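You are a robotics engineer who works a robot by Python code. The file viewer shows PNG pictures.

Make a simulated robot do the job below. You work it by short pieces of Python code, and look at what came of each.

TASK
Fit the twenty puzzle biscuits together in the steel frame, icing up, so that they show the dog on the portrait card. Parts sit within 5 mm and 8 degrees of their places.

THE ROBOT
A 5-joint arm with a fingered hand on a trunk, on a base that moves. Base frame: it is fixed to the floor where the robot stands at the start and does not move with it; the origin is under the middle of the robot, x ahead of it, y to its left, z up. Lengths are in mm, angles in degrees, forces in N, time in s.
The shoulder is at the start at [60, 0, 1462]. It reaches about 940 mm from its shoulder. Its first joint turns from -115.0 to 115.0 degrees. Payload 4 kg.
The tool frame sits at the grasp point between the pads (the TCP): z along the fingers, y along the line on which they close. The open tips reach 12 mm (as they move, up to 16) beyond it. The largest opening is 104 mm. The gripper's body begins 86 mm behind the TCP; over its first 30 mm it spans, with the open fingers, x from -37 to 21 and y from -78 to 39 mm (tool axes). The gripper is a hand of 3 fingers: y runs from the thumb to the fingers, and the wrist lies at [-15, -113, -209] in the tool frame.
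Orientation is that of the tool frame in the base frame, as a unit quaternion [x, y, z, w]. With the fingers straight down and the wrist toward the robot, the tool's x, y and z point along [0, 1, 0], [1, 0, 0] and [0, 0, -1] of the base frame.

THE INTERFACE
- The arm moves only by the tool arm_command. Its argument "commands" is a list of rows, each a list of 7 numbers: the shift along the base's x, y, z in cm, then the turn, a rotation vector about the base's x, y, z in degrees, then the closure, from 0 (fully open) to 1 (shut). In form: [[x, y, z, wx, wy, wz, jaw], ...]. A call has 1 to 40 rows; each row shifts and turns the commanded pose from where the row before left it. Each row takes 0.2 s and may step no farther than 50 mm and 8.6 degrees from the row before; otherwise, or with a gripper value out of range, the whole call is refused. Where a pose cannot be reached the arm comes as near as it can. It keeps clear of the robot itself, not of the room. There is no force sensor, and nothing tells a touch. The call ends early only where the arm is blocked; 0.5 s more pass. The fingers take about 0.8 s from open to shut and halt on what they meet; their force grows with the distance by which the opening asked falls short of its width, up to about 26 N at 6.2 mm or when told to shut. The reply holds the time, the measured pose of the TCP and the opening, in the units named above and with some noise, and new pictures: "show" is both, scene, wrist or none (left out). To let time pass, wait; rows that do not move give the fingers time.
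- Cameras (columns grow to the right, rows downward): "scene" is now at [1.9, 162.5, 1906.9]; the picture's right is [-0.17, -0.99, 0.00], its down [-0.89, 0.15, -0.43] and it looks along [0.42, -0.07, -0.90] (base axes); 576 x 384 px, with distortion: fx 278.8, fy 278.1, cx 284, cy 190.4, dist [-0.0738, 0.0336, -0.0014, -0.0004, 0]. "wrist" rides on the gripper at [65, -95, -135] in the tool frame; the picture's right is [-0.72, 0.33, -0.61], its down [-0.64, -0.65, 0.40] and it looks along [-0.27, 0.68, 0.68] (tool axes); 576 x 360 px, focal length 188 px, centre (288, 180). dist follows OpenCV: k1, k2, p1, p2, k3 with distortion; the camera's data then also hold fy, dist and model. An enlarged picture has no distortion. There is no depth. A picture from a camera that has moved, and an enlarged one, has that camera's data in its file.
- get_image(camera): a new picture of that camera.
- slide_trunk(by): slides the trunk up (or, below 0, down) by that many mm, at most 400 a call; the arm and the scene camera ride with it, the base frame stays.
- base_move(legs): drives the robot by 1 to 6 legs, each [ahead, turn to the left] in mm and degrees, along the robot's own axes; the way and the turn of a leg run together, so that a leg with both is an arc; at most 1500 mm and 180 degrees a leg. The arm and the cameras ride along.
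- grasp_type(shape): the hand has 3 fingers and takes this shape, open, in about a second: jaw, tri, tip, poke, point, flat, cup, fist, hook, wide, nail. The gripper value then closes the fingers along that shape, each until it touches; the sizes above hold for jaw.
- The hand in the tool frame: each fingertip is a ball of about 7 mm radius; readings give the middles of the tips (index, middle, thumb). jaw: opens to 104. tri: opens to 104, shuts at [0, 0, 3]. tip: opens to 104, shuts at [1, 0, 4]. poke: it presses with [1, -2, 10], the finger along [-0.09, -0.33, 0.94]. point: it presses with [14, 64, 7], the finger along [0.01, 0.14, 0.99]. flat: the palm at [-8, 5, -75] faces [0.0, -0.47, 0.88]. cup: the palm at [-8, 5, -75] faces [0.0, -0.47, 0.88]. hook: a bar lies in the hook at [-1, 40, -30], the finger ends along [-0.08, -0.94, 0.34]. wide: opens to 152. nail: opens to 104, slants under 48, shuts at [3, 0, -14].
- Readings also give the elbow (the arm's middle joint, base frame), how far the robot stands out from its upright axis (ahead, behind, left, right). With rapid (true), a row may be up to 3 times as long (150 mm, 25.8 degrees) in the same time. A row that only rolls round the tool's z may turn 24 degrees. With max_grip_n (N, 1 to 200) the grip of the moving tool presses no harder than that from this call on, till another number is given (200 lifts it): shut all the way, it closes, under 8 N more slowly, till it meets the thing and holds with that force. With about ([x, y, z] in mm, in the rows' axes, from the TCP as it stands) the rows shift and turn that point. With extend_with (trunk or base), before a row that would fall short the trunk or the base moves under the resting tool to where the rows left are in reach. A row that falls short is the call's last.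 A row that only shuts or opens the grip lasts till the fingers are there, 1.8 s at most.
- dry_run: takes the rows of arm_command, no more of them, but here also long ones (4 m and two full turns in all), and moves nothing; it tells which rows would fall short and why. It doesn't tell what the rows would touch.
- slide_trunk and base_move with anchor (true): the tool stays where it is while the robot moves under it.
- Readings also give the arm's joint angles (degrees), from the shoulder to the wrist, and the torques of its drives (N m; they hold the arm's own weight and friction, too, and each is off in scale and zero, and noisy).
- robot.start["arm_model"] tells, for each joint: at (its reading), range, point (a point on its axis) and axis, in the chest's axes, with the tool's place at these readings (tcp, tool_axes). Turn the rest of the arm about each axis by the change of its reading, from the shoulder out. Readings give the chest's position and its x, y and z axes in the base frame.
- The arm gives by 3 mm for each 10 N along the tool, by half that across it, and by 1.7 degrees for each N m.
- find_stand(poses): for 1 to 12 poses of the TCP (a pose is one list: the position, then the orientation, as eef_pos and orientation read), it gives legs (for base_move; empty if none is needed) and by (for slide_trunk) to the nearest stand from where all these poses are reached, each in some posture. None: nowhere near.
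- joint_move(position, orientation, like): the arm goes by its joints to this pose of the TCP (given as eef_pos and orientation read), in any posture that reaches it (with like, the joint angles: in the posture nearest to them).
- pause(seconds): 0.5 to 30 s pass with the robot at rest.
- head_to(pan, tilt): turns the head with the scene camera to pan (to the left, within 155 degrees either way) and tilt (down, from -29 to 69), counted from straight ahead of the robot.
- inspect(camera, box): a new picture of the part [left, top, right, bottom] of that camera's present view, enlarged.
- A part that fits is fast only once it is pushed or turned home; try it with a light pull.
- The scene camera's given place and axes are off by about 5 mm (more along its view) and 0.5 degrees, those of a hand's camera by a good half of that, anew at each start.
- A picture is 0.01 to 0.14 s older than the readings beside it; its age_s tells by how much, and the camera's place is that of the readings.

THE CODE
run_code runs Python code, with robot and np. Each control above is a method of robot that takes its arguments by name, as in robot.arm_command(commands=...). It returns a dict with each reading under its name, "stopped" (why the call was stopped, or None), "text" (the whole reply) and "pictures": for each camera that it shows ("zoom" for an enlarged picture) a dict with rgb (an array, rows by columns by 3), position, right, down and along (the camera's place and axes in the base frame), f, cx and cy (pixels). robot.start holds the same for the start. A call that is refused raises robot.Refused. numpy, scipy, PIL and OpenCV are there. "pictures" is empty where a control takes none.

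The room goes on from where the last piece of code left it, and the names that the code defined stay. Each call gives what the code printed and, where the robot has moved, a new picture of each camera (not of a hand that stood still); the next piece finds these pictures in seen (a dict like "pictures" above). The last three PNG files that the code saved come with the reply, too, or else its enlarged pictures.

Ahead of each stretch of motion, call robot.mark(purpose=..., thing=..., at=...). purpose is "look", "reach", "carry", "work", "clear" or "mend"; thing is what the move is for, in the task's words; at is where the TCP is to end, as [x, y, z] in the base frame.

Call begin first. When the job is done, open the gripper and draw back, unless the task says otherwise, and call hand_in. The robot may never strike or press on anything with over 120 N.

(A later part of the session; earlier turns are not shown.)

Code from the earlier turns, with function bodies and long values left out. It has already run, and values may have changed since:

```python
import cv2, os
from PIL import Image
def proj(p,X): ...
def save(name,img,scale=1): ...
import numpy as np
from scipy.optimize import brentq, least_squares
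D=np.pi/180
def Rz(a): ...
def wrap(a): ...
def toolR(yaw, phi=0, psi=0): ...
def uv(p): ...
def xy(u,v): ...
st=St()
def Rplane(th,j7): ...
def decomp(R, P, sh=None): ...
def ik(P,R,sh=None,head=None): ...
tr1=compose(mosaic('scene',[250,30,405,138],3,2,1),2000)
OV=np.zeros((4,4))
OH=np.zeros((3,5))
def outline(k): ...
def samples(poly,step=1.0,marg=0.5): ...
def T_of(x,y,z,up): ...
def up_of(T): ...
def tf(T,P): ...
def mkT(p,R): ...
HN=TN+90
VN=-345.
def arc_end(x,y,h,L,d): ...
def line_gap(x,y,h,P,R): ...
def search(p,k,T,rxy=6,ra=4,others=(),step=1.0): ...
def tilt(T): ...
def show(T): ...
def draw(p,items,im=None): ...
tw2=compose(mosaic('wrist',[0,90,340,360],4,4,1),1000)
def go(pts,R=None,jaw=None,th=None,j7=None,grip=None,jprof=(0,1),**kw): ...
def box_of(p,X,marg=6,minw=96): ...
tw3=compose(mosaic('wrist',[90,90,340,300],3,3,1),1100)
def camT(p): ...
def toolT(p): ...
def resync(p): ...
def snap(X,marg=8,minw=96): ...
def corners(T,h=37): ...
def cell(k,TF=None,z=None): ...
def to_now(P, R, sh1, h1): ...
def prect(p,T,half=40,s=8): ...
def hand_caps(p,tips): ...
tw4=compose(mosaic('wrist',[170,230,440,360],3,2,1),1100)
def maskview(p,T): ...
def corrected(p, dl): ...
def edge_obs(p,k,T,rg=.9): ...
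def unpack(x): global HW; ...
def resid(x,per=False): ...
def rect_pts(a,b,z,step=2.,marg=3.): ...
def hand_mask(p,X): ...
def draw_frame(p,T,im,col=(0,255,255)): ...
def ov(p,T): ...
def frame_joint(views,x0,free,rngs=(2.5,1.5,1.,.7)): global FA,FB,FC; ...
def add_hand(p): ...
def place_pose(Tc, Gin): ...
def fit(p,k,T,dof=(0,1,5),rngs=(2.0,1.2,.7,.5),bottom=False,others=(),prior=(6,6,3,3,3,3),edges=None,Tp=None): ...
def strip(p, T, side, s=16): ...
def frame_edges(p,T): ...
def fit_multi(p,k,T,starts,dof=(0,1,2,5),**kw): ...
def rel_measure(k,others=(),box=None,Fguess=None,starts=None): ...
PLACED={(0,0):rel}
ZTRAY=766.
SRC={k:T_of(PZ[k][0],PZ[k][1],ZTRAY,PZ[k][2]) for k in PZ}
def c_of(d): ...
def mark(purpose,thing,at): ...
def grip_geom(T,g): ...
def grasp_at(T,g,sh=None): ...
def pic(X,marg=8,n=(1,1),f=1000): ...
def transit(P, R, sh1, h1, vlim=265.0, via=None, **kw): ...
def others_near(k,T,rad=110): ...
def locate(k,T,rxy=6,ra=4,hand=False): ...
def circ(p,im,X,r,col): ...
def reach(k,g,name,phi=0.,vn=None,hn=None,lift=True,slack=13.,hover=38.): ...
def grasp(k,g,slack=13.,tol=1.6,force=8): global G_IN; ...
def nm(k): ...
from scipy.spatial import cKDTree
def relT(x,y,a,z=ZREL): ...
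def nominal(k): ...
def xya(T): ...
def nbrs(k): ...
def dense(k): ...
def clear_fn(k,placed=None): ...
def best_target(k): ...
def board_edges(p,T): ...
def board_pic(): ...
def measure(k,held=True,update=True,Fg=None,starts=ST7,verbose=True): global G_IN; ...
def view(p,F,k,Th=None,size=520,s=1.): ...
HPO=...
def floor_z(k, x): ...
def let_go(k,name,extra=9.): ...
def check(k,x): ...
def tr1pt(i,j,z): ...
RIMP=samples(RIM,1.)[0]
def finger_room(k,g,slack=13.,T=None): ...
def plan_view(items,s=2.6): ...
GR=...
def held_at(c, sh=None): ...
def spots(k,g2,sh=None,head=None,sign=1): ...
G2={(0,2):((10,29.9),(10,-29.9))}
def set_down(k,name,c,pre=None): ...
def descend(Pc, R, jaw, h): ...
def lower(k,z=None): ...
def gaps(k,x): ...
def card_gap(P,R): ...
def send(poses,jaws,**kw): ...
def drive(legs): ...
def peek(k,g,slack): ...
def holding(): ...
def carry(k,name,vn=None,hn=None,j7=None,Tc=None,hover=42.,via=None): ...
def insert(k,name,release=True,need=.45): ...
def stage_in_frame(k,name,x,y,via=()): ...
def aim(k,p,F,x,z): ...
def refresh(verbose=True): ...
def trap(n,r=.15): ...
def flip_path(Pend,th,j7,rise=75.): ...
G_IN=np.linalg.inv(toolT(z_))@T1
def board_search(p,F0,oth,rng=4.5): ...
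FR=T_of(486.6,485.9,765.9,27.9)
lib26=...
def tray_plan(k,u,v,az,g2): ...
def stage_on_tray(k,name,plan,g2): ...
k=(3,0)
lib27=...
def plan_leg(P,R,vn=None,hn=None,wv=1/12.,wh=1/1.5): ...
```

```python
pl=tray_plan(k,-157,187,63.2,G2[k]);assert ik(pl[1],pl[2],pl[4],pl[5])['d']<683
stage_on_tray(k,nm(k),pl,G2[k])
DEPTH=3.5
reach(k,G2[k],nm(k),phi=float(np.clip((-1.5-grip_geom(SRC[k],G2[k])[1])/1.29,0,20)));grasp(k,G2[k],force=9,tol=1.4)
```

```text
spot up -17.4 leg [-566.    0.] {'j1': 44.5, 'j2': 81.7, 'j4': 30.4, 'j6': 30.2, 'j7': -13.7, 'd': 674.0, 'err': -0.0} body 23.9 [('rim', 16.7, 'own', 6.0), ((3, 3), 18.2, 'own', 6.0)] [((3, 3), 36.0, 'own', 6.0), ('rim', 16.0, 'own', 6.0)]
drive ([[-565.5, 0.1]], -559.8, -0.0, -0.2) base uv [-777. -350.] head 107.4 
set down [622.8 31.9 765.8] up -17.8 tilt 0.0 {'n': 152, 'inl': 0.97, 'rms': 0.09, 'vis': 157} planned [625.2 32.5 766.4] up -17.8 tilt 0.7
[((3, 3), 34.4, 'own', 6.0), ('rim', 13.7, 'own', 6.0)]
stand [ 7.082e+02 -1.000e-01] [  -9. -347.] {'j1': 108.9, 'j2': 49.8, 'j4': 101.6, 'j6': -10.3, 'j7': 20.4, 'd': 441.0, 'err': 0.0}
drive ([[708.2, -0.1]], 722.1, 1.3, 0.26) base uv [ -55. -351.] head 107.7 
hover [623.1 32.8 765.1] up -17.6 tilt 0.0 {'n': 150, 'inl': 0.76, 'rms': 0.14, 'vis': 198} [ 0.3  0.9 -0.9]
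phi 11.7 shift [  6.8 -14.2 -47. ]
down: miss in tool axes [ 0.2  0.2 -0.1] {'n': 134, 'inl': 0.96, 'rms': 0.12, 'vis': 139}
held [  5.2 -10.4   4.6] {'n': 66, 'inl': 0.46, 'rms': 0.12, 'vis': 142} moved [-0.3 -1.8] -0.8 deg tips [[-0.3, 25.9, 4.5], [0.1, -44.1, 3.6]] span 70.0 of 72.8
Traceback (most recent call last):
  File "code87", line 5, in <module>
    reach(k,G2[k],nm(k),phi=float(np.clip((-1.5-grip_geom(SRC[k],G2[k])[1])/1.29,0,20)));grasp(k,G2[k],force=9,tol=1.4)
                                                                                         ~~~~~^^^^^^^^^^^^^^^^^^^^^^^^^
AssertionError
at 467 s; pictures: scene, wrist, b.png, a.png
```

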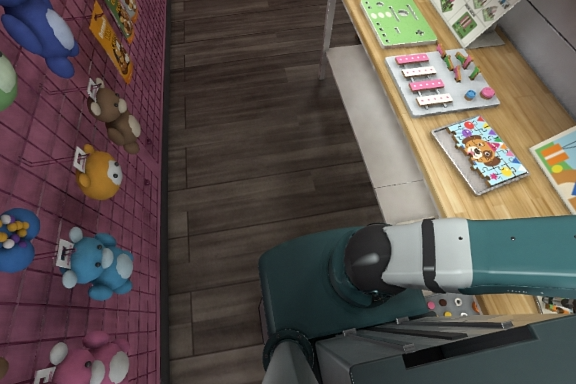

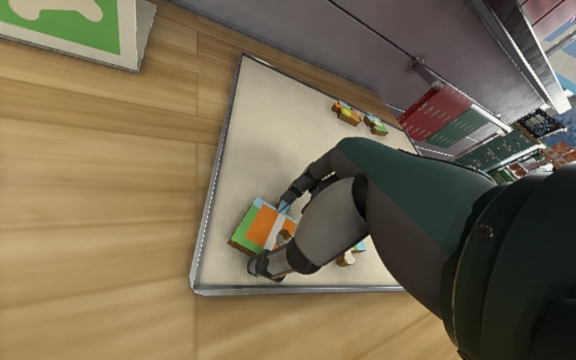

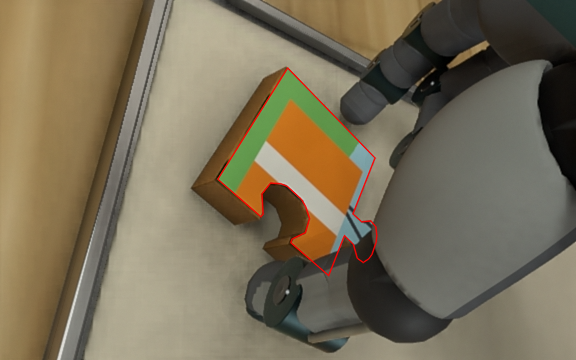

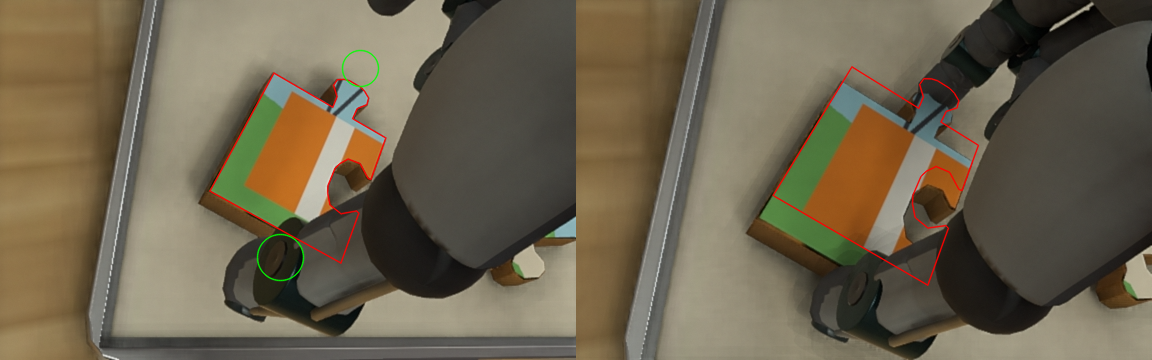

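```python
p2=add_hand(pic(corners(SRC[k],48),8));TT=toolT(p2);T2=search(p2,k,TT@G_IN,9,4);T2,i=fit(p2,k,T2);T6,i6=fit(p2,k,T2,range(6),prior=(2,2,1.5,3,8,4));print(show(T2),i,show(T6),i6)
G_IN=np.linalg.inv(TT)@T2;print(G_IN[:3,3].round(1),st.tips,st.r['joint torques'],st.p-st.cp)
im=draw(p2,[(k,T2,(255,0,0))])
X=tf(TT,st.tips[2]+[-.8,-.8,2.3])[0];circ(p2,im,X,7,(0,255,0));print('thumb',X.round(1),cKDTree(RIMP).query(X[:2])[0])
q_=proj(p2,np.c_[RIMP,np.full(len(RIMP),760)]);[cv2.circle(im,(int(a),int(b)),1,(0,255,255),-1) for a,b in q_[::2] if 0<a<600 and 0<b<400]
save('a.png',im,1.6)
```

```text
[615.1 35.5 766.0] up -18.4 tilt 0.0 {'n': 135, 'inl': 0.91, 'rms': 0.12, 'vis': 149} [615.3 35.4 765.5] up -18.5 tilt 0.4 {'n': 135, 'inl': 0.91, 'rms': 0.12, 'vis': 149}
[  5.2 -16.7   4.6] [[ -0.3  25.9   4.5]
 [ -9.7  -4.4 -49.6]
 [  0.1 -44.1   3.6]] [-0.46, -17.15, -0.01, -4.81, -0.04, -0.56, -0.01] [ 0.5814996  -1.60946374  0.53940737]
thumb [586.7  39.4 763.5] 20.355079231045703
at 467 s; pictures: a.png
```

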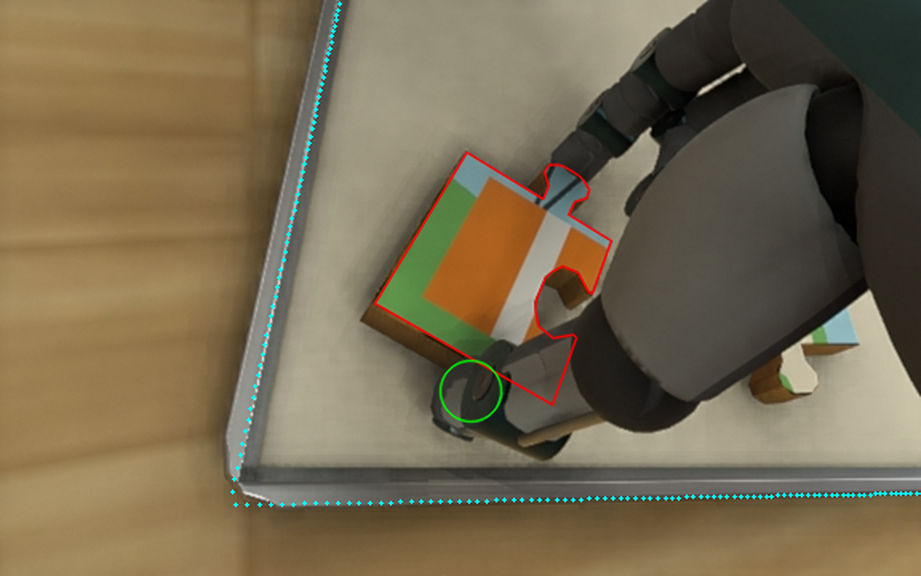

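```python
mark('carry',nm(k),(FR@relT(*nominal(k))@np.linalg.inv(G_IN))[:3,3])
go([st.cp+[0,0,22]],n=3);print(st.tips,np.linalg.norm(st.tips[0]-st.tips[2]))
p2=add_hand(pic(corners(mkT(st.p,st.R)@G_IN,46),8));TT=toolT(p2);T2=search(p2,k,TT@G_IN,9,4);T2,i=fit(p2,k,T2);T6,i6=fit(p2,k,T2,range(6),prior=(2,2,1.5,3,8,4));print(show(T2),i,show(T6),i6)
print((np.linalg.inv(TT)@T2)[:3,3].round(1));save('a.png',draw(p2,[(k,T2,(255,0,0))]))
```

```text
[[ -0.4  25.1   4.1]
 [ -7.2  -3.2 -56.4]
 [  0.1 -44.1   3.6]] 69.20361262246358
[613.6 35.4 787.6] up -18.1 tilt 0.1 {'n': 122, 'inl': 0.84, 'rms': 0.15, 'vis': 146} [613.4 36.5 788.8] up -19.3 tilt 2.6 {'n': 122, 'inl': 0.81, 'rms': 0.12, 'vis': 150}
[  4.7 -16.8   4.5]
at 468 s; pictures: scene, wrist, a.png
```

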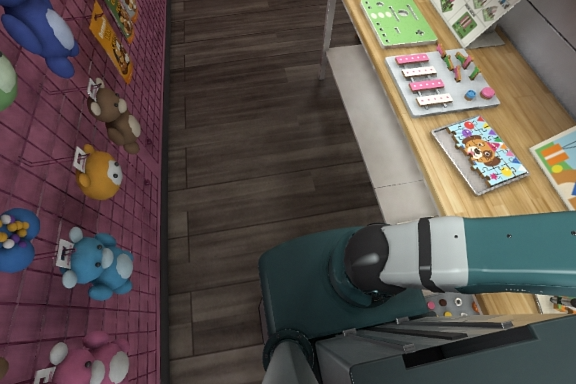

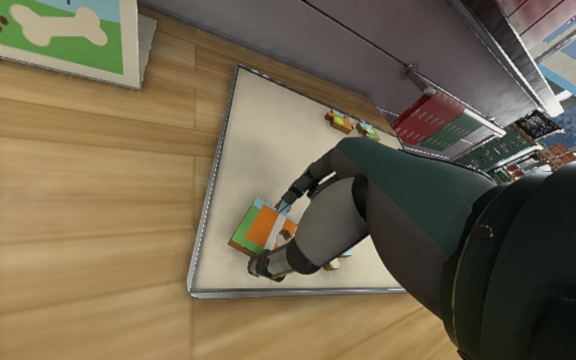

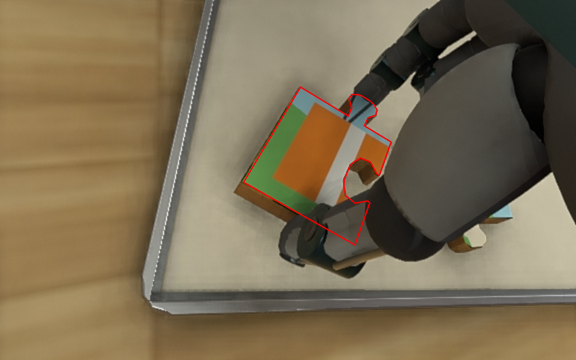

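```python
G_IN=np.linalg.inv(TT)@T2;st.span=69.6
lib28=r'''
def let_go(k,name,extra=9.):
    mark('clear',name,st.cp+[0,0,45]);span=2*max(st.tips[0,1]+1.3,-st.tips[2,1]-1.3);rel=st.rel
    send([(st.cp,st.cR)],c_of(span+3+extra));check(k,xya(rel))
'''
exec(lib28)
carry(k,nm(k),via=[st.cp+[0,0,35]]);lower(k)
```

```text
stand [135.1  -0.3] [ 140. -350.] {'j1': 64.2, 'j2': 47.5, 'j4': 106.1, 'j6': -12.2, 'j7': 20.1, 'd': 420.0, 'err': -0.0}
drive ([[135.1, -0.3]], 132.5, -0.0, -0.54) base uv [  77. -350.] head 107.1 
frame [-0.7  0.9  0.8] inl 0.82/1200 | (2, 0) [ 1.4  1.9 -0.5] 100
  held off [ 7.3 -0.4 -1. ] z 44.0 tilt 0.8 inl 0.90 slip [-0.  -0.1 -0. ] 0.5 gaps [-4.2, 1.3]
target [ 0.7  1.  -1. ] tilt left 1.4 shift [ -2.    6.9 -24.1]
frame [0.3 0.8 0.3] inl 0.82/1051
  held off [-0.2  1.2 -1.2] z 20.6 tilt 1.3 inl 0.91 slip [-0.4  0.3 -0. ] -0.2 gaps [1.0, 1.5]
at 475 s; pictures: scene, wrist, a.png
```

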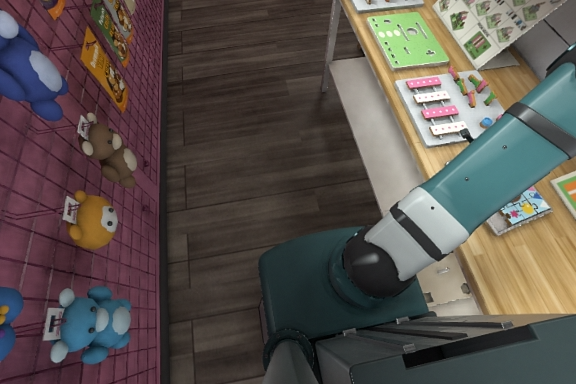

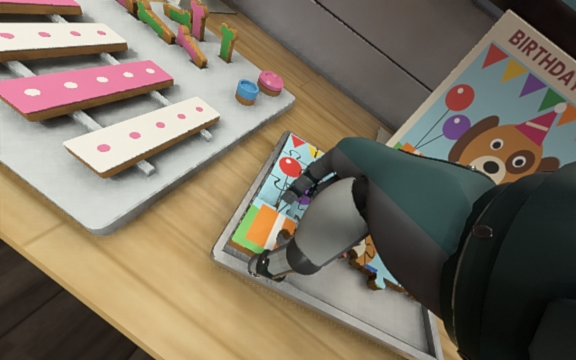

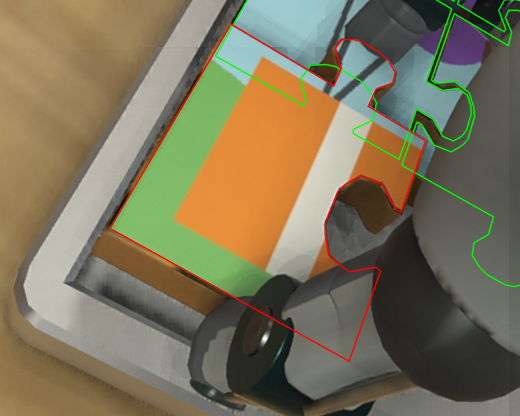

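```python
insert(k,nm(k));refresh();Image.open('b.png').save('c.png')
k=(3,1);GR[k]=((-6.5,29.9),(1,-29.9));reach(k,GR[k],nm(k),phi=2.,slack=11.);grasp(k,GR[k],slack=11.,force=10,tol=1.4)
```

```text
wanted z 15.3
frame [-0.   1.2 -0.5] inl 0.78/1024 | (2, 0) [ 1.4  2.  -0.6] 114
  held off [ 0.   1.3 -1.2] z 14.8 tilt 1.3 inl 0.94 slip [-0. -0. -0.] 0.0 gaps [1.1, 1.7]
lies at [1.3 1.9 1.2] z 3.7 {'n': 125, 'inl': 0.96, 'rms': 0.1, 'vis': 130} gaps [1.4, 3.0]
F [ 0.   0.1 -0.2] 00 0.3 -0.6 1.5 | 01? 0.6 1.4 0.4 | 02? 0.9 -0.5 -0.8 | 03? -0.1 1.3 -0.5 | 04? -0.7 -0.5 -0.1 | 10 1.6 1.7 1.1 | 11? 0.6 1.7 -0.5 | 12? -0.2 1.8 -0.3 | 13? -1.1 1.2 -0.3 | 14? -1.5 0.0 -0.6 | 20 1.5 1.8 -0.6 | 21? 0.2 0.5 -0.5 | 22? -0.7 0.6 -0.4 | 23? -1.4 -0.2 0.2 | 24? -1.7 0.5 1.3 | 30 1.5 1.9 1.2
stand [-427.6    0.7] [-290. -351.] {'j1': 98.1, 'j2': 77.7, 'j4': 38.5, 'j6': 26.7, 'j7': 3.3, 'd': 659.0, 'err': 0.0}
drive ([[-427.6, 0.7]], -416.1, 1.5, 0.9) base uv [-339. -351.] head 108.0 
hover [903.2 -113.0 766.1] up 0.4 tilt 0.0 {'n': 158, 'inl': 0.76, 'rms': 0.13, 'vis': 209} [-0.9  0.1  0.1]
phi 1.1 shift [  0.    0.7 -37.8]
down: miss in tool axes [-0.7  0.1  0.6] {'n': 103, 'inl': 0.91, 'rms': 0.09, 'vis': 113}
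held [-4.1 -2.5  4. ] {'n': 105, 'inl': 0.92, 'rms': 0.11, 'vis': 114} moved [ 0.1 -0. ] 0.5 deg tips [[-0.5, 27.4, 4.5], [-0.5, -29.9, 3.5]] span 57.3 of 60.3
at 486 s; pictures: scene, wrist, b.png, c.png, a.png
```

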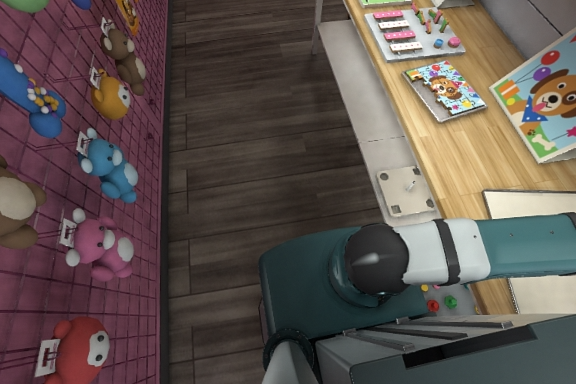

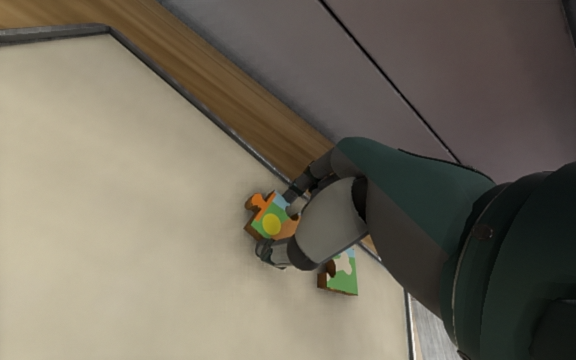

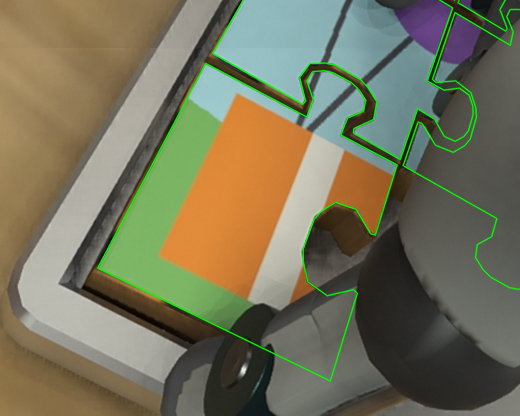

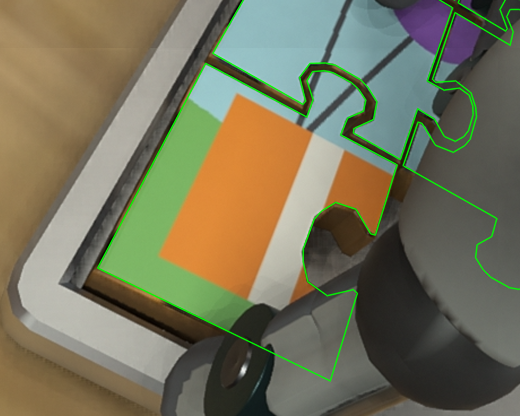

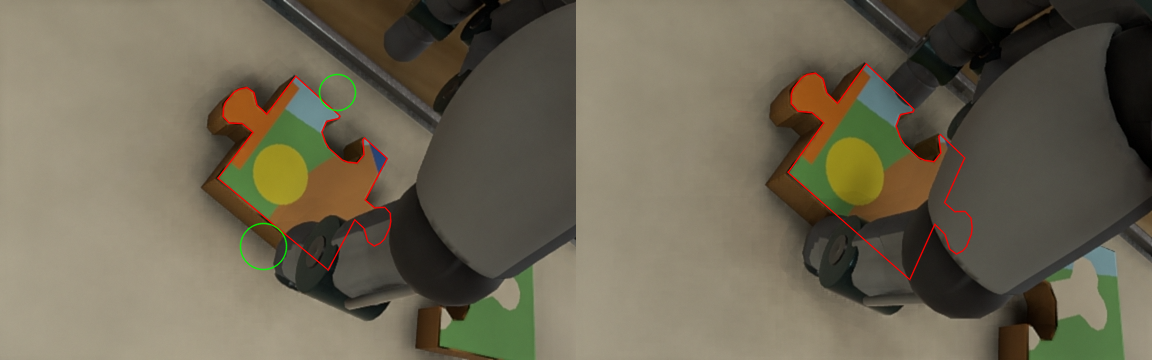

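```python
carry(k,nm(k));lower(k);insert(k,nm(k));refresh()
```

```text
stand [463.   -0.8] [ 184. -351.] {'j1': 71.2, 'j2': 43.7, 'j4': 112.2, 'j6': -12.7, 'j7': 2.8, 'd': 389.0, 'err': -0.0}
drive ([[463.0, -0.8]], 468.5, -0.2, -0.35) base uv [ 129. -353.] head 107.6 
frame [ 0.2 -0.5 -0.1] inl 0.80/1466 | (2, 1) [ 0.6  0.7 -0.6] 52 | (3, 0) [1.6 1.9 1.3] 140
  held off [-12.   -4.1   0.3] z 43.2 tilt 0.9 inl 0.89 slip [-0.2  0.  -0. ] 0.8 gaps [-4.7, -12.8, -2.1]
target [ 0.5  1.1 -0.1] tilt left 0.2 shift [ 10.2  -8.2 -23.4]
frame [-0.1 -1.2 -0.9] inl 0.83/1509
  held off [-0.8  0.8 -0.2] z 21.2 tilt 0.4 inl 0.92 slip [ 0. -0. -0.] 0.0 gaps [0.7, -0.8, 2.8]
correct [1.4 0.3 0.1]
frame [-0.6  0.2 -1.3] inl 0.84/1527
  held off [ 0.3  1.5 -0.3] z 20.2 tilt 0.3 inl 0.91 slip [-0. -0. -0.] 0.0 gaps [1.3, 0.3, 3.5]
wanted z 14.0
frame [-1.2 -0.5 -0.7] inl 0.80/1467 | (2, 1) [ 0.4  1.  -1.2] 91 | (3, 0) [0.1 2.  0. ] 178
  held off [-0.6  2.1 -0.2] z 13.8 tilt 0.4 inl 0.92 slip [ 0.  -0.1 -0. ] 0.1 gaps [0.7, 1.4, 4.1]
lies at [-0.6  1.5 -0.6] z 3.6 {'n': 122, 'inl': 0.96, 'rms': 0.09, 'vis': 127} gaps [1.4, 1.3, 3.4]
F [ 0.2  0.1 -0.4] 00 0.3 -0.2 1.7 | 01 1.1 2.1 0.3 | 02? 0.9 -0.5 -0.8 | 03? -0.1 1.3 -0.5 | 04? -0.7 -0.5 -0.1 | 10 1.6 2.0 1.1 | 11 1.2 2.0 -0.6 | 12? -0.2 1.8 -0.3 | 13? -1.1 1.2 -0.3 | 14? -1.5 0.0 -0.6 | 20 1.4 2.1 -0.5 | 21 0.5 1.1 -1.1 | 22? -0.7 0.6 -0.4 | 23 -0.7 0.0 0.2 | 24 -0.9 0.4 0.7 | 30 0.1 2.0 -0.2 | 31 -0.5 1.6 -0.6
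at 497 s; pictures: scene, wrist, a.png, b.png
```

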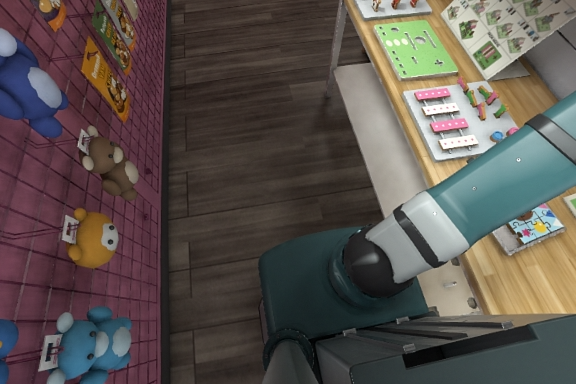

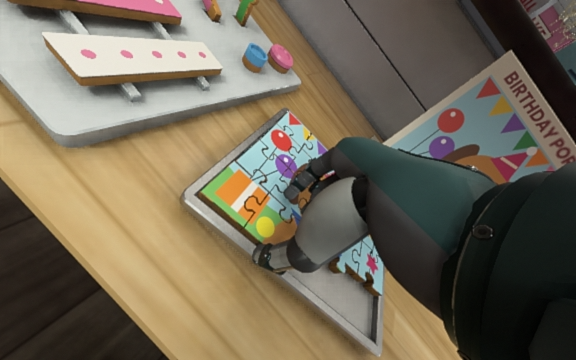

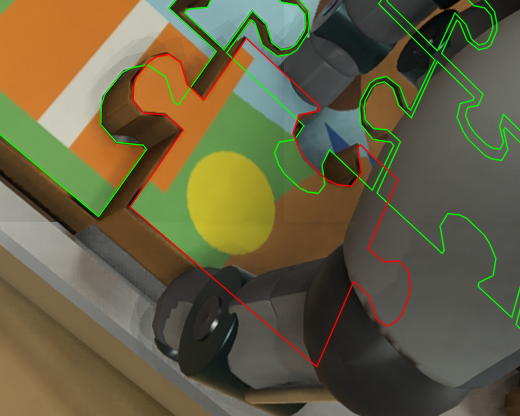

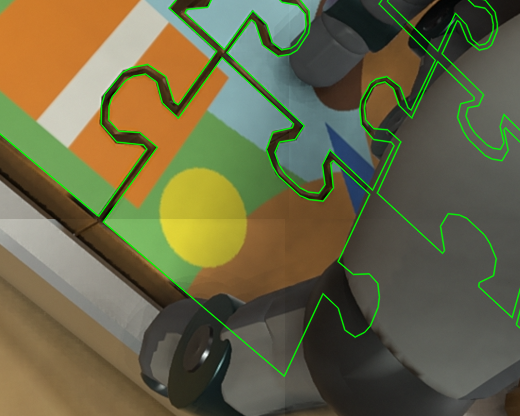

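```python
k=(3,2);DEPTH=3.8;print(finger_room(k,GR[k],12.))
reach(k,GR[k],nm(k),phi=17.,slack=12.);p0,T=peek(k,GR[k],12.)
```

```text
[('rim', 28.2, 'own', 5.5), ('rim', 8.0, 'own', 5.5)]
stand [-8.04e+02  3.00e-01] [-614. -350.] {'j1': 80.8, 'j2': 44.3, 'j4': 119.8, 'j6': -24.3, 'j7': 26.9, 'd': 350.0, 'err': -0.0}
drive ([[-804.0, 0.3]], -792.3, 0.2, -0.17) base uv [-663. -352.] head 107.5 
[653.4 -332.4 766.0] up 97.2 tilt 0.0 {'n': 84, 'inl': 0.4, 'rms': 0.14, 'vis': 209}
at 503 s; pictures: scene, wrist, a.png
```

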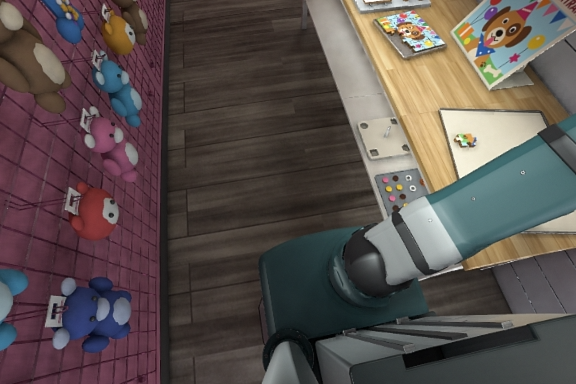

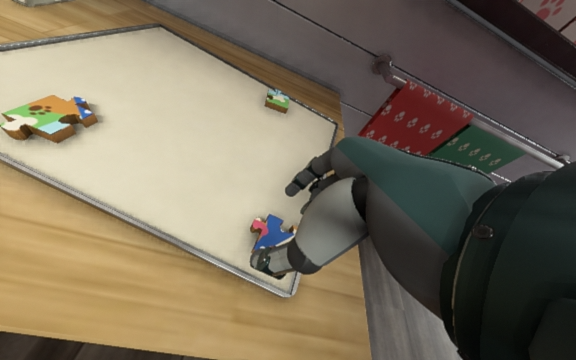

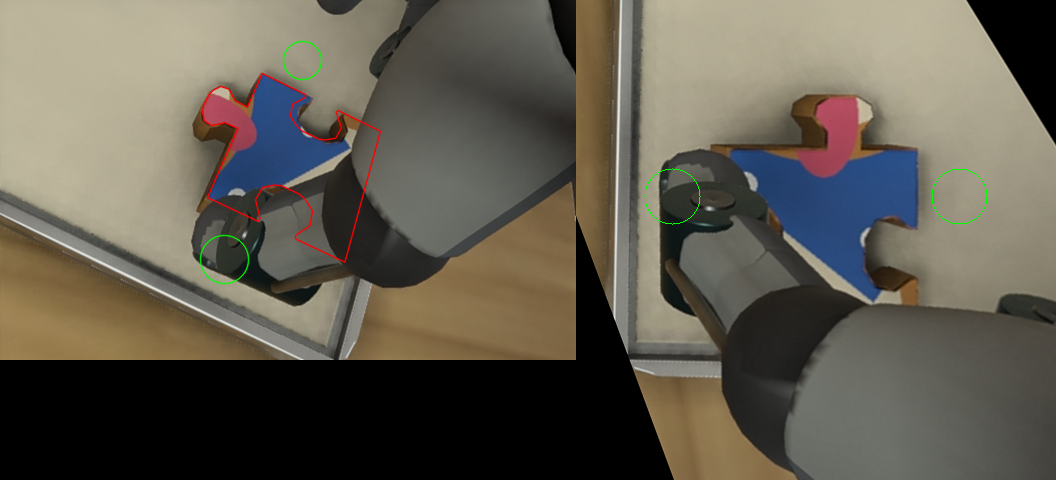

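```python
p0['hand']=HPO
def try_off(O,idx,items):
    keep=O[idx]
    for v_ in (keep-2.5,keep,keep+2.5):
        O[idx]=v_;print(idx,v_,[fit(p,q,search(p,q,T,3,2),(0,1,2,5))[1]['inl'] for p,q,T in items])
    O[idx]=keep
try_off(OV,(3,2),[(tw2,(3,3),SRC[(3,3)]),(p0,(3,2),T),(tr1,(3,2),T_of(657.8,-331.8,766,96.8))])
try_off(OV,(3,3),[(tw2,(3,3),SRC[(3,3)]),(tw3,(3,4),SRC[(3,4)])])
try_off(OV,(3,1),[(tw2,(3,1),T_of(904,-113,766,0)),(tr1,(3,2),T_of(657.8,-331.8,766,96.8))])
try_off(OH,(2,2),[(tw4,(2,2),T_of(626.5,34.4,766,-168.2)),(p0,(3,2),T)])
try_off(OH,(2,3),[(tw2,(3,3),SRC[(3,3)])]);try_off(OH,(2,4),[(tw3,(3,4),SRC[(3,4)])])
```

```text
(3, 2) -2.5 [0.98, 0.87, 0.82]
(3, 2) -0.0 [0.9, 0.71, 0.71]
(3, 2) 2.5 [0.86, 0.63, 0.69]
(3, 3) -7.5 [0.83, 0.81]
(3, 3) -5.0 [0.9, 0.88]
(3, 3) -2.5 [0.84, 0.77]
(3, 1) -2.5 [0.77, 0.63]
(3, 1) 0.0 [0.83, 0.71]
(3, 1) 2.5 [0.79, 0.61]
(2, 2) 2.5 [0.89, 0.65]
(2, 2) 5.0 [0.99, 0.71]
(2, 2) 7.5 [0.91, 0.61]
(2, 3) -5.0 [0.82]
(2, 3) -2.5 [0.9]
(2, 3) 0.0 [0.81]
(2, 4) -5.0 [0.8]
(2, 4) -2.5 [0.88]
(2, 4) 0.0 [0.79]
at 503 s; pictures: none, as the robot has not moved
```

```python
OV[3,2]=-2.5
def locate(k,T,rxy=6,ra=4,hand=False):
    p=pic(corners(T,38),6);p['hand']=HPO
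    T1=search(p,k,T,rxy,ra);T1,i=fit_multi(p,k,T1,[(0,0,0)],(0,1,2,5),prior=(6,6,1.5,3,3,3));return p,T1,i
T,i=fit(tw2,(3,3),search(tw2,(3,3),SRC[(3,3)],3,2));SRC[(3,3)]=T;GR[(3,3)]=((-42.9,-2.5),(42.9,-5))
GR[k]=((29.9,10),(-29.9,11.5));grasp(k,GR[k],slack=11.,force=10,tol=1.4)
for u_,v_ in ((-440,135),(-420,140),(-400,145)): pl=tray_plan(k,u_,v_,-1.5,G2[k])
```

```text
hover [653.3 -332.4 766.2] up 97.1 tilt 0.0 {'n': 75, 'inl': 0.84, 'rms': 0.12, 'vis': 89} [-1.   2.2  0.2]
Traceback (most recent call last):
  File "code95", line 7, in <module>
    GR[k]=((29.9,10),(-29.9,11.5));grasp(k,GR[k],slack=11.,force=10,tol=1.4)
                                   ~~~~~^^^^^^^^^^^^^^^^^^^^^^^^^^^^^^^^^^^^
ValueError: f(a) and f(b) must have different signs
at 503 s; pictures: 1614_zoom.png
```

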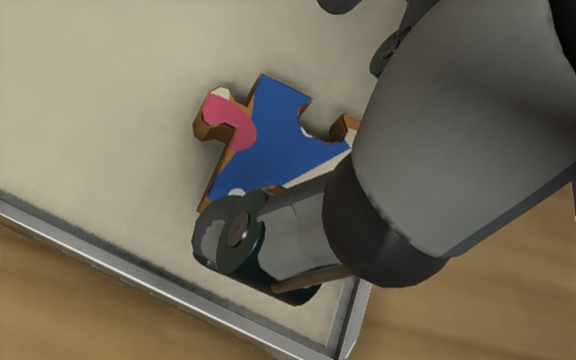

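```python
def grip_pose(P,yaw,sh=None,psi=0.):
    f=lambda ph:decomp(toolR(yaw,ph,psi),P,sh)[2]
    ph=brentq(f,-25,28);return toolR(yaw,ph,psi),ph
grasp(k,GR[k],slack=11.,force=10,tol=1.4)
for u_,v_ in ((-440,135),(-420,140),(-400,145)): pl=tray_plan(k,u_,v_,-1.5,G2[k])
```

```text
hover [653.3 -332.4 766.2] up 97.1 tilt 0.0 {'n': 75, 'inl': 0.84, 'rms': 0.12, 'vis': 89} [-1.   2.2  0.2]
phi 16.2 shift [  5.5  -5.5 -45.4]
down: miss in tool axes [-0.6 -1.1 -1.1] {'n': 80, 'inl': 0.82, 'rms': 0.11, 'vis': 98}
held [-10.5  -2.1  -0.9] {'n': 80, 'inl': 0.82, 'rms': 0.13, 'vis': 97} moved [ 0.7 -0.1] -0.4 deg tips [[0.3, 27.1, 3.7], [0.2, -30.6, 2.7]] span 57.7 of 59.8
spot up 70.5 leg [309.  -0.] {'j1': 108.7, 'j2': 47.0, 'j4': 111.1, 'j6': -18.0, 'j7': 25.8, 'd': 395.0, 'err': 0.0} body 34.4 [('rim', 89.7, 'own', 6.0), ('rim', 30.5, 'own', 6.0)] [('rim', 81.2, 'own', 6.0), ('rim', 47.4, 'own', 6.0)]
spot up 70.5 leg [330.  -0.] {'j1': 108.7, 'j2': 47.3, 'j4': 110.2, 'j6': -17.4, 'j7': 25.8, 'd': 400.0, 'err': 0.0} body 35.3 [('rim', 90.5, 'own', 6.0), ('rim', 31.3, 'own', 6.0)] [('rim', 82.0, 'own', 6.0), ('rim', 48.2, 'own', 6.0)]
spot up 70.5 leg [352.  -0.] {'j1': 108.7, 'j2': 47.7, 'j4': 109.1, 'j6': -16.7, 'j7': 25.8, 'd': 405.0, 'err': 0.0} body 36.1 [('rim', 91.3, 'own', 6.0), ('rim', 32.1, 'own', 6.0)] [('rim', 82.8, 'own', 6.0), ('rim', 49.0, 'own', 6.0)]
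at 505 s; pictures: scene, wrist, a.png
```

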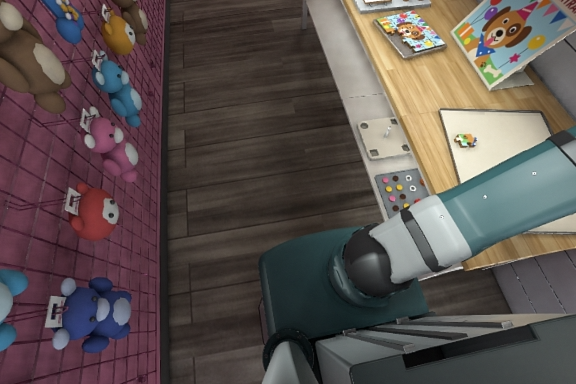

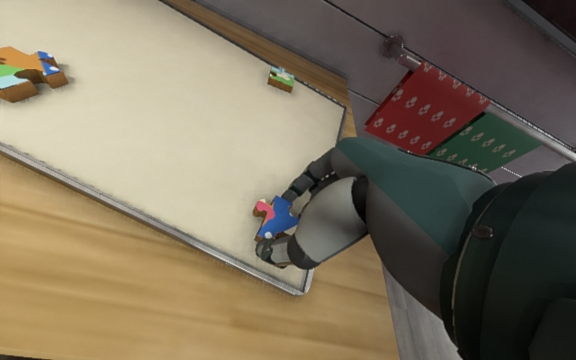

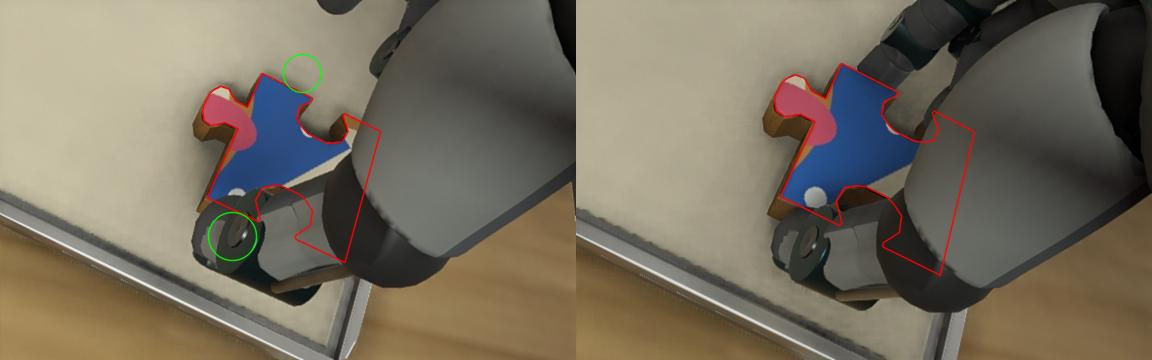

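```python
pl=tray_plan(k,-430,130,-1.5,G2[k]);stage_on_tray(k,nm(k),pl,G2[k])
DEPTH=3.4
reach(k,G2[k],nm(k),phi=-13.);grasp(k,G2[k],force=9,tol=1.4)
```

```text
spot up 70.5 leg [317.  -0.] {'j1': 108.7, 'j2': 46.6, 'j4': 112.2, 'j6': -18.7, 'j7': 25.8, 'd': 390.0, 'err': 0.0} body 27.5 [('rim', 82.8, 'own', 6.0), ('rim', 23.5, 'own', 6.0)] [('rim', 74.3, 'own', 6.0), ('rim', 40.5, 'own', 6.0)]
drive ([[317.0, -0.3]], 315.7, -1.4, -0.16) base uv [-346. -352.] head 107.3 
set down [650.7 -245.2 766.2] up 69.0 tilt 0.0 {'n': 94, 'inl': 0.85, 'rms': 0.13, 'vis': 110} planned [652.9 -245.0 766.4] up 70.6 tilt 1.1
[('rim', 73.0, 'own', 6.0), ('rim', 37.4, 'own', 6.0)]
stand [-478.7    0.5] [-766. -351.] {'j1': 55.5, 'j2': 52.9, 'j4': 92.2, 'j6': -3.9, 'j7': -21.0, 'd': 484.0, 'err': -0.0}
drive ([[-478.7, 0.5]], -462.4, 0.2, 1.18) base uv [-809. -349.] head 108.5 
hover [651.9 -247.6 765.5] up 69.1 tilt 0.0 {'n': 139, 'inl': 0.89, 'rms': 0.12, 'vis': 157} [ 1.2 -2.3 -0.5]
phi -14.2 shift [ 13.7 -20.8 -47.6]
down: miss in tool axes [ 0.3 -0.1 -0.8] {'n': 137, 'inl': 0.93, 'rms': 0.14, 'vis': 147}
held [ 3.2 -9.6  1.9] {'n': 118, 'inl': 0.8, 'rms': 0.16, 'vis': 147} moved [ 0.3 -0.7] -0.7 deg tips [[0.8, 32.3, 4.2], [0.2, -36.9, 3.3]] span 69.2 of 72.8
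at 524 s; pictures: scene, wrist, b.png, a.png
```

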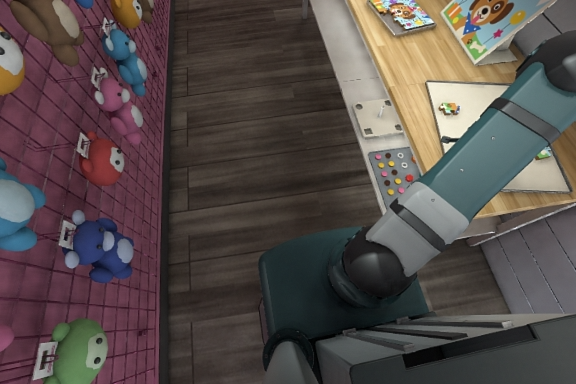

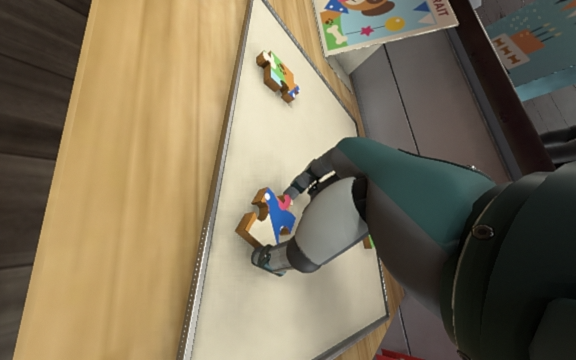

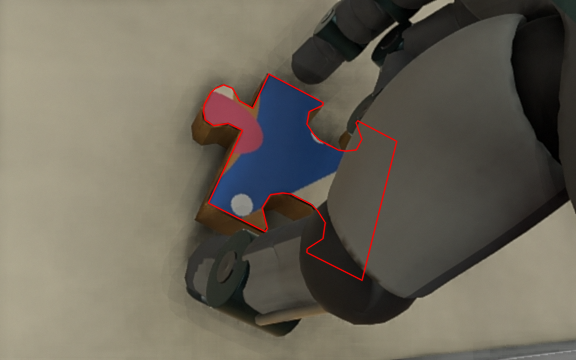

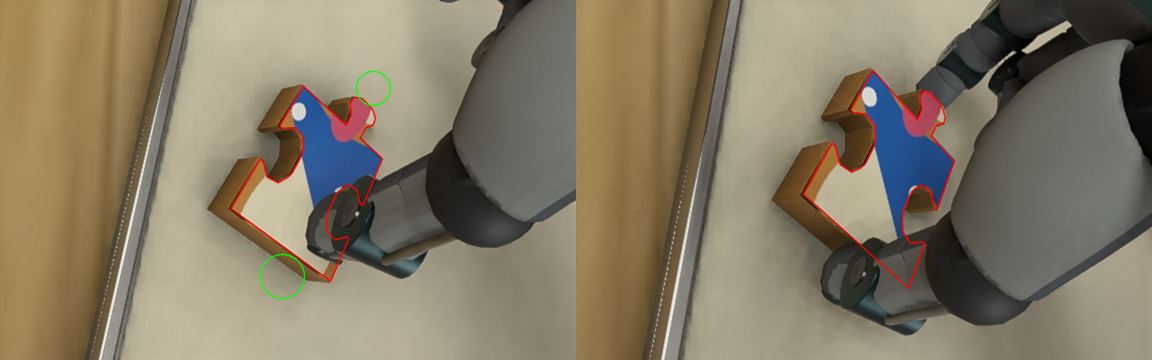

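```python
mark('carry',nm(k),(FR@relT(*nominal(k))@np.linalg.inv(G_IN))[:3,3])
go([st.cp+[0,0,46]],n=4);holding();drive([[330,-.9]]);holding()
carry(k,nm(k),via=[]);lower(k)
```

```text
drive ([[330.0, -0.9]], 333.2, 0.1, -0.9) base uv [-476. -352.] head 107.6 
stand [ 7.767e+02 -6.000e-01] [ 361. -349.] {'j1': 96.6, 'j2': 43.2, 'j4': 115.5, 'j6': -17.9, 'j7': -21.0, 'd': 373.0, 'err': 0.0}
drive ([[776.7, -0.6]], 764.3, 0.7, -2.3) base uv [ 289. -339.] head 105.3 
frame [ 0.4 -0.2  0.1] inl 0.78/2141 | (2, 2) [-0.3  0.8 -0.3] 174 | (3, 1) [-0.7  1.6 -0.6] 202
  held off [24.8  6.2 -2.4] z 46.1 tilt 1.1 inl 0.84 slip [ 0.1  0.3 -0. ] 0.7 gaps [-3.6, 14.4, 7.4]
target [-0.5  1.1 -0.3] tilt left 1.7 shift [-16.6  20.7 -26.2]
  (tilted in hand)
frame [ 0.  -0.6  0.6] inl 0.87/1893
  held off [-0.2  0.6 -0.5] z 20.4 tilt 0.8 inl 0.97 slip [-0.3 -0.5  0.6] -0.3 gaps [1.3, 1.3, 2.5]
at 535 s; pictures: scene, wrist, a.png
```

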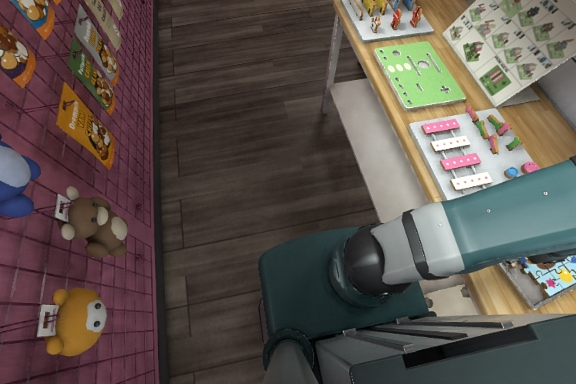

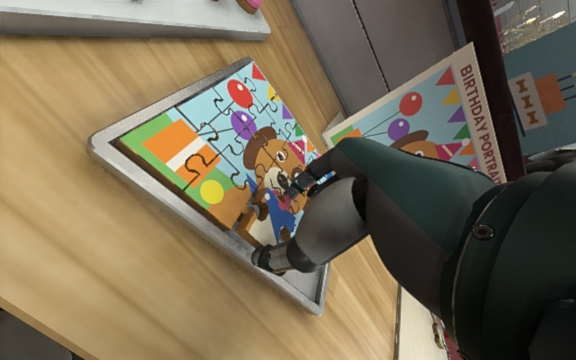

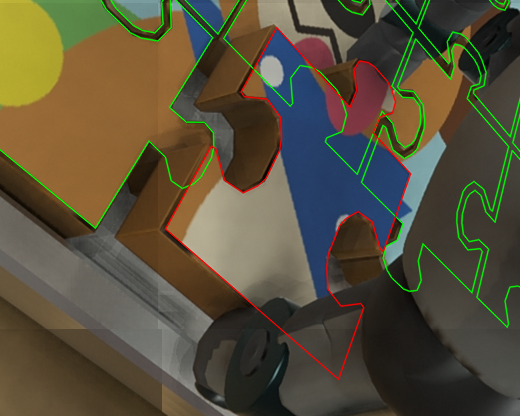

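```python
insert(k,nm(k));refresh()
k=(3,3);DEPTH=3.9;GR[k]=((-29.9,13.5),(29.9,11.5));print(finger_room(k,GR[k],12.))
reach(k,GR[k],nm(k),phi=-7.3,slack=12.);grasp(k,GR[k],slack=12.,force=11,tol=1.4)
pl=tray_plan(k,-160,188,63.4,G2[k])
```

```text
wanted z 15.6
frame [-0.  -0.3 -0. ] inl 0.87/1882 | (2, 2) [-0.3  0.9 -0.3] 133 | (3, 1) [-0.6  1.6 -0.6] 202
  held off [-0.5 -0.4 -0.6] z 16.2 tilt 0.8 inl 0.95 slip [ 0. -0.  0.] -0.0 gaps [1.1, 0.3, 1.5]
Traceback (most recent call last):
  File "code99", line 2, in <module>
    insert(k,nm(k));refresh()
    ~~~~~~^^^^^^^^^
RuntimeError: not in
at 536 s; pictures: scene, wrist, a.png
```

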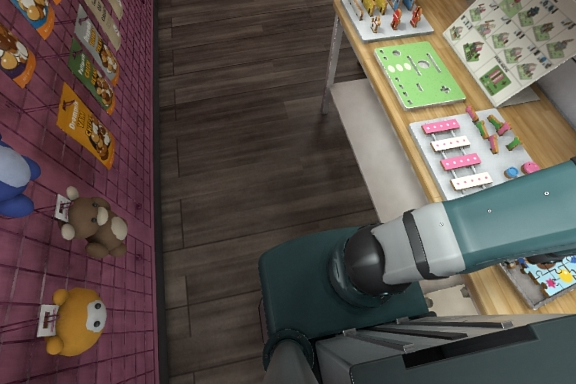

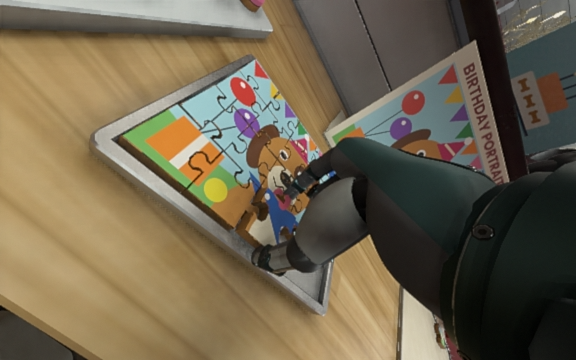

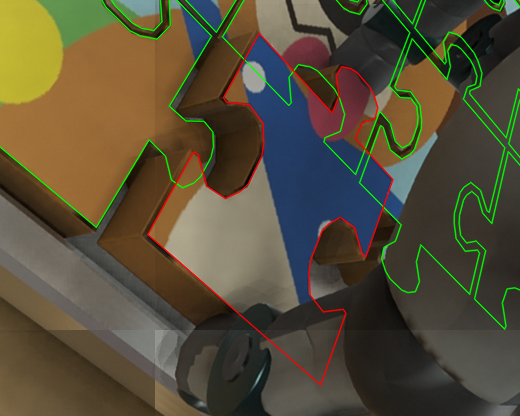

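```python
go([st.cp+st.F[:3,:3]@np.array([0,.6,-1.1])],n=2)
p,F,Th,rel=measure(k);st.rel=rel
assert rel[2,3]<16.4 and min(gaps(k,xya(rel)))>0
let_go(k,nm(k));refresh()
```

```text
frame [ 0.2 -0.9  0.1] inl 0.85/1874 | (2, 2) [-0.3  0.9 -0.3] 123 | (3, 1) [-0.7  1.6 -0.6] 200
  held off [-1.3  0.9 -0.6] z 15.8 tilt 0.8 inl 0.98 slip [ 0.1 -0.2  0. ] -0.1 gaps [1.1, 1.5, 2.8]
lies at [ 0.3  1.2 -0.6] z 4.1 {'n': 167, 'inl': 0.99, 'rms': 0.08, 'vis': 168} gaps [1.0, 1.4, 3.0]
F [ 0.1 -0.  -0. ] 00 0.2 -0.3 1.9 | 01 1.0 1.9 0.3 | 02 1.3 -0.2 -0.7 | 03? -0.1 1.3 -0.5 | 04? -0.7 -0.5 -0.1 | 10 1.5 1.9 1.1 | 11 1.1 2.0 -0.5 | 12 0.3 2.0 -0.3 | 13? -1.1 1.2 -0.3 | 14? -1.5 0.0 -0.6 | 20 1.3 2.0 -0.6 | 21 0.4 1.1 -1.1 | 22 -0.3 0.9 -0.3 | 23? -0.7 0.0 0.2 | 24? -0.9 0.4 0.7 | 30 -0.1 1.9 -0.1 | 31 -0.6 1.4 -0.8 | 32 0.2 1.1 -0.6
at 538 s; pictures: scene, wrist, b.png
```

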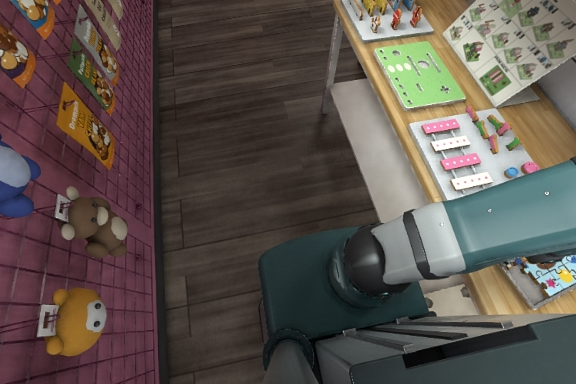

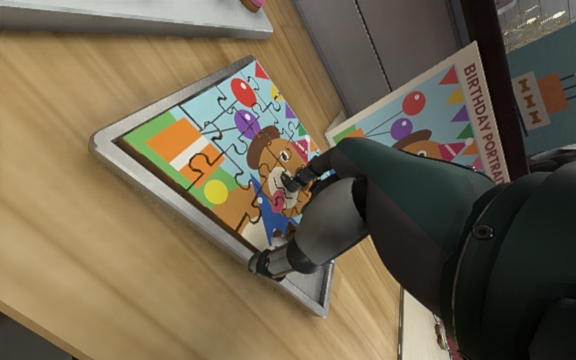

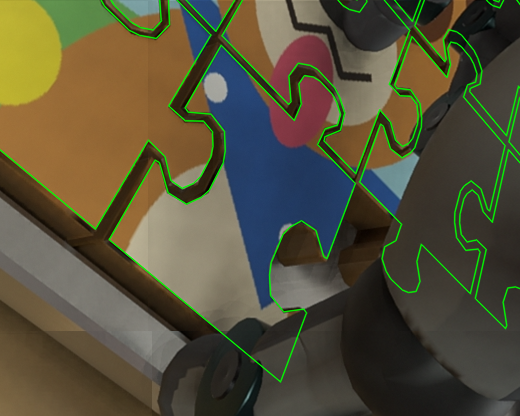

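```python
k=(3,3);DEPTH=3.9;GR[k]=((-29.9,13.5),(29.9,11.5));print(finger_room(k,GR[k],12.))
reach(k,GR[k],nm(k),phi=-7.,slack=12.);grasp(k,GR[k],slack=12.,force=11,tol=1.4)
pl=tray_plan(k,-163,190,63.2,G2[k])
```

```text
[('rim', 83.5, 'own', 2.4), ('rim', 17.7, 'own', 2.5)]
stand [-435.5    2.2] [ -87. -347.] {'j1': 108.7, 'j2': 48.4, 'j4': 102.1, 'j6': -8.0, 'j7': -11.5, 'd': 439.0, 'err': 0.0}
drive ([[-435.5, 2.2]], -438.1, 0.1, 2.39) base uv [-149. -347.] head 107.7 
hover [635.0 -53.4 764.8] up -80.2 tilt 0.0 {'n': 198, 'inl': 0.94, 'rms': 0.13, 'vis': 211} [ 0.1 -0.1 -1.2]
phi -6.7 shift [ -0.5   2.  -45.6]
down: miss in tool axes [-1.6  0.2 -0.7] {'n': 150, 'inl': 0.96, 'rms': 0.1, 'vis': 156}
down: miss in tool axes [-0.3  0.7 -0.5] {'n': 152, 'inl': 0.91, 'rms': 0.1, 'vis': 167}
held [10.9 -2.3  1.4] {'n': 149, 'inl': 0.91, 'rms': 0.11, 'vis': 164} moved [0.3 0.1] -1.0 deg tips [[-0.1, 26.5, 3.4], [0.7, -30.0, 2.9]] span 56.5 of 59.8
spot up -16.6 leg [-650.   -0.] {'j1': 44.4, 'j2': 84.5, 'j4': 24.4, 'j6': 33.6, 'j7': -11.0, 'd': 682.0, 'err': -0.0} body 23.8 [('rim', 23.9, 'own', 2.6), ('rim', 52.2, 'own', 2.7)] [('rim', 71.6, 'own', 6.0), ('rim', 19.8, 'own', 6.0)]
at 546 s; pictures: scene, wrist, a.png
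```

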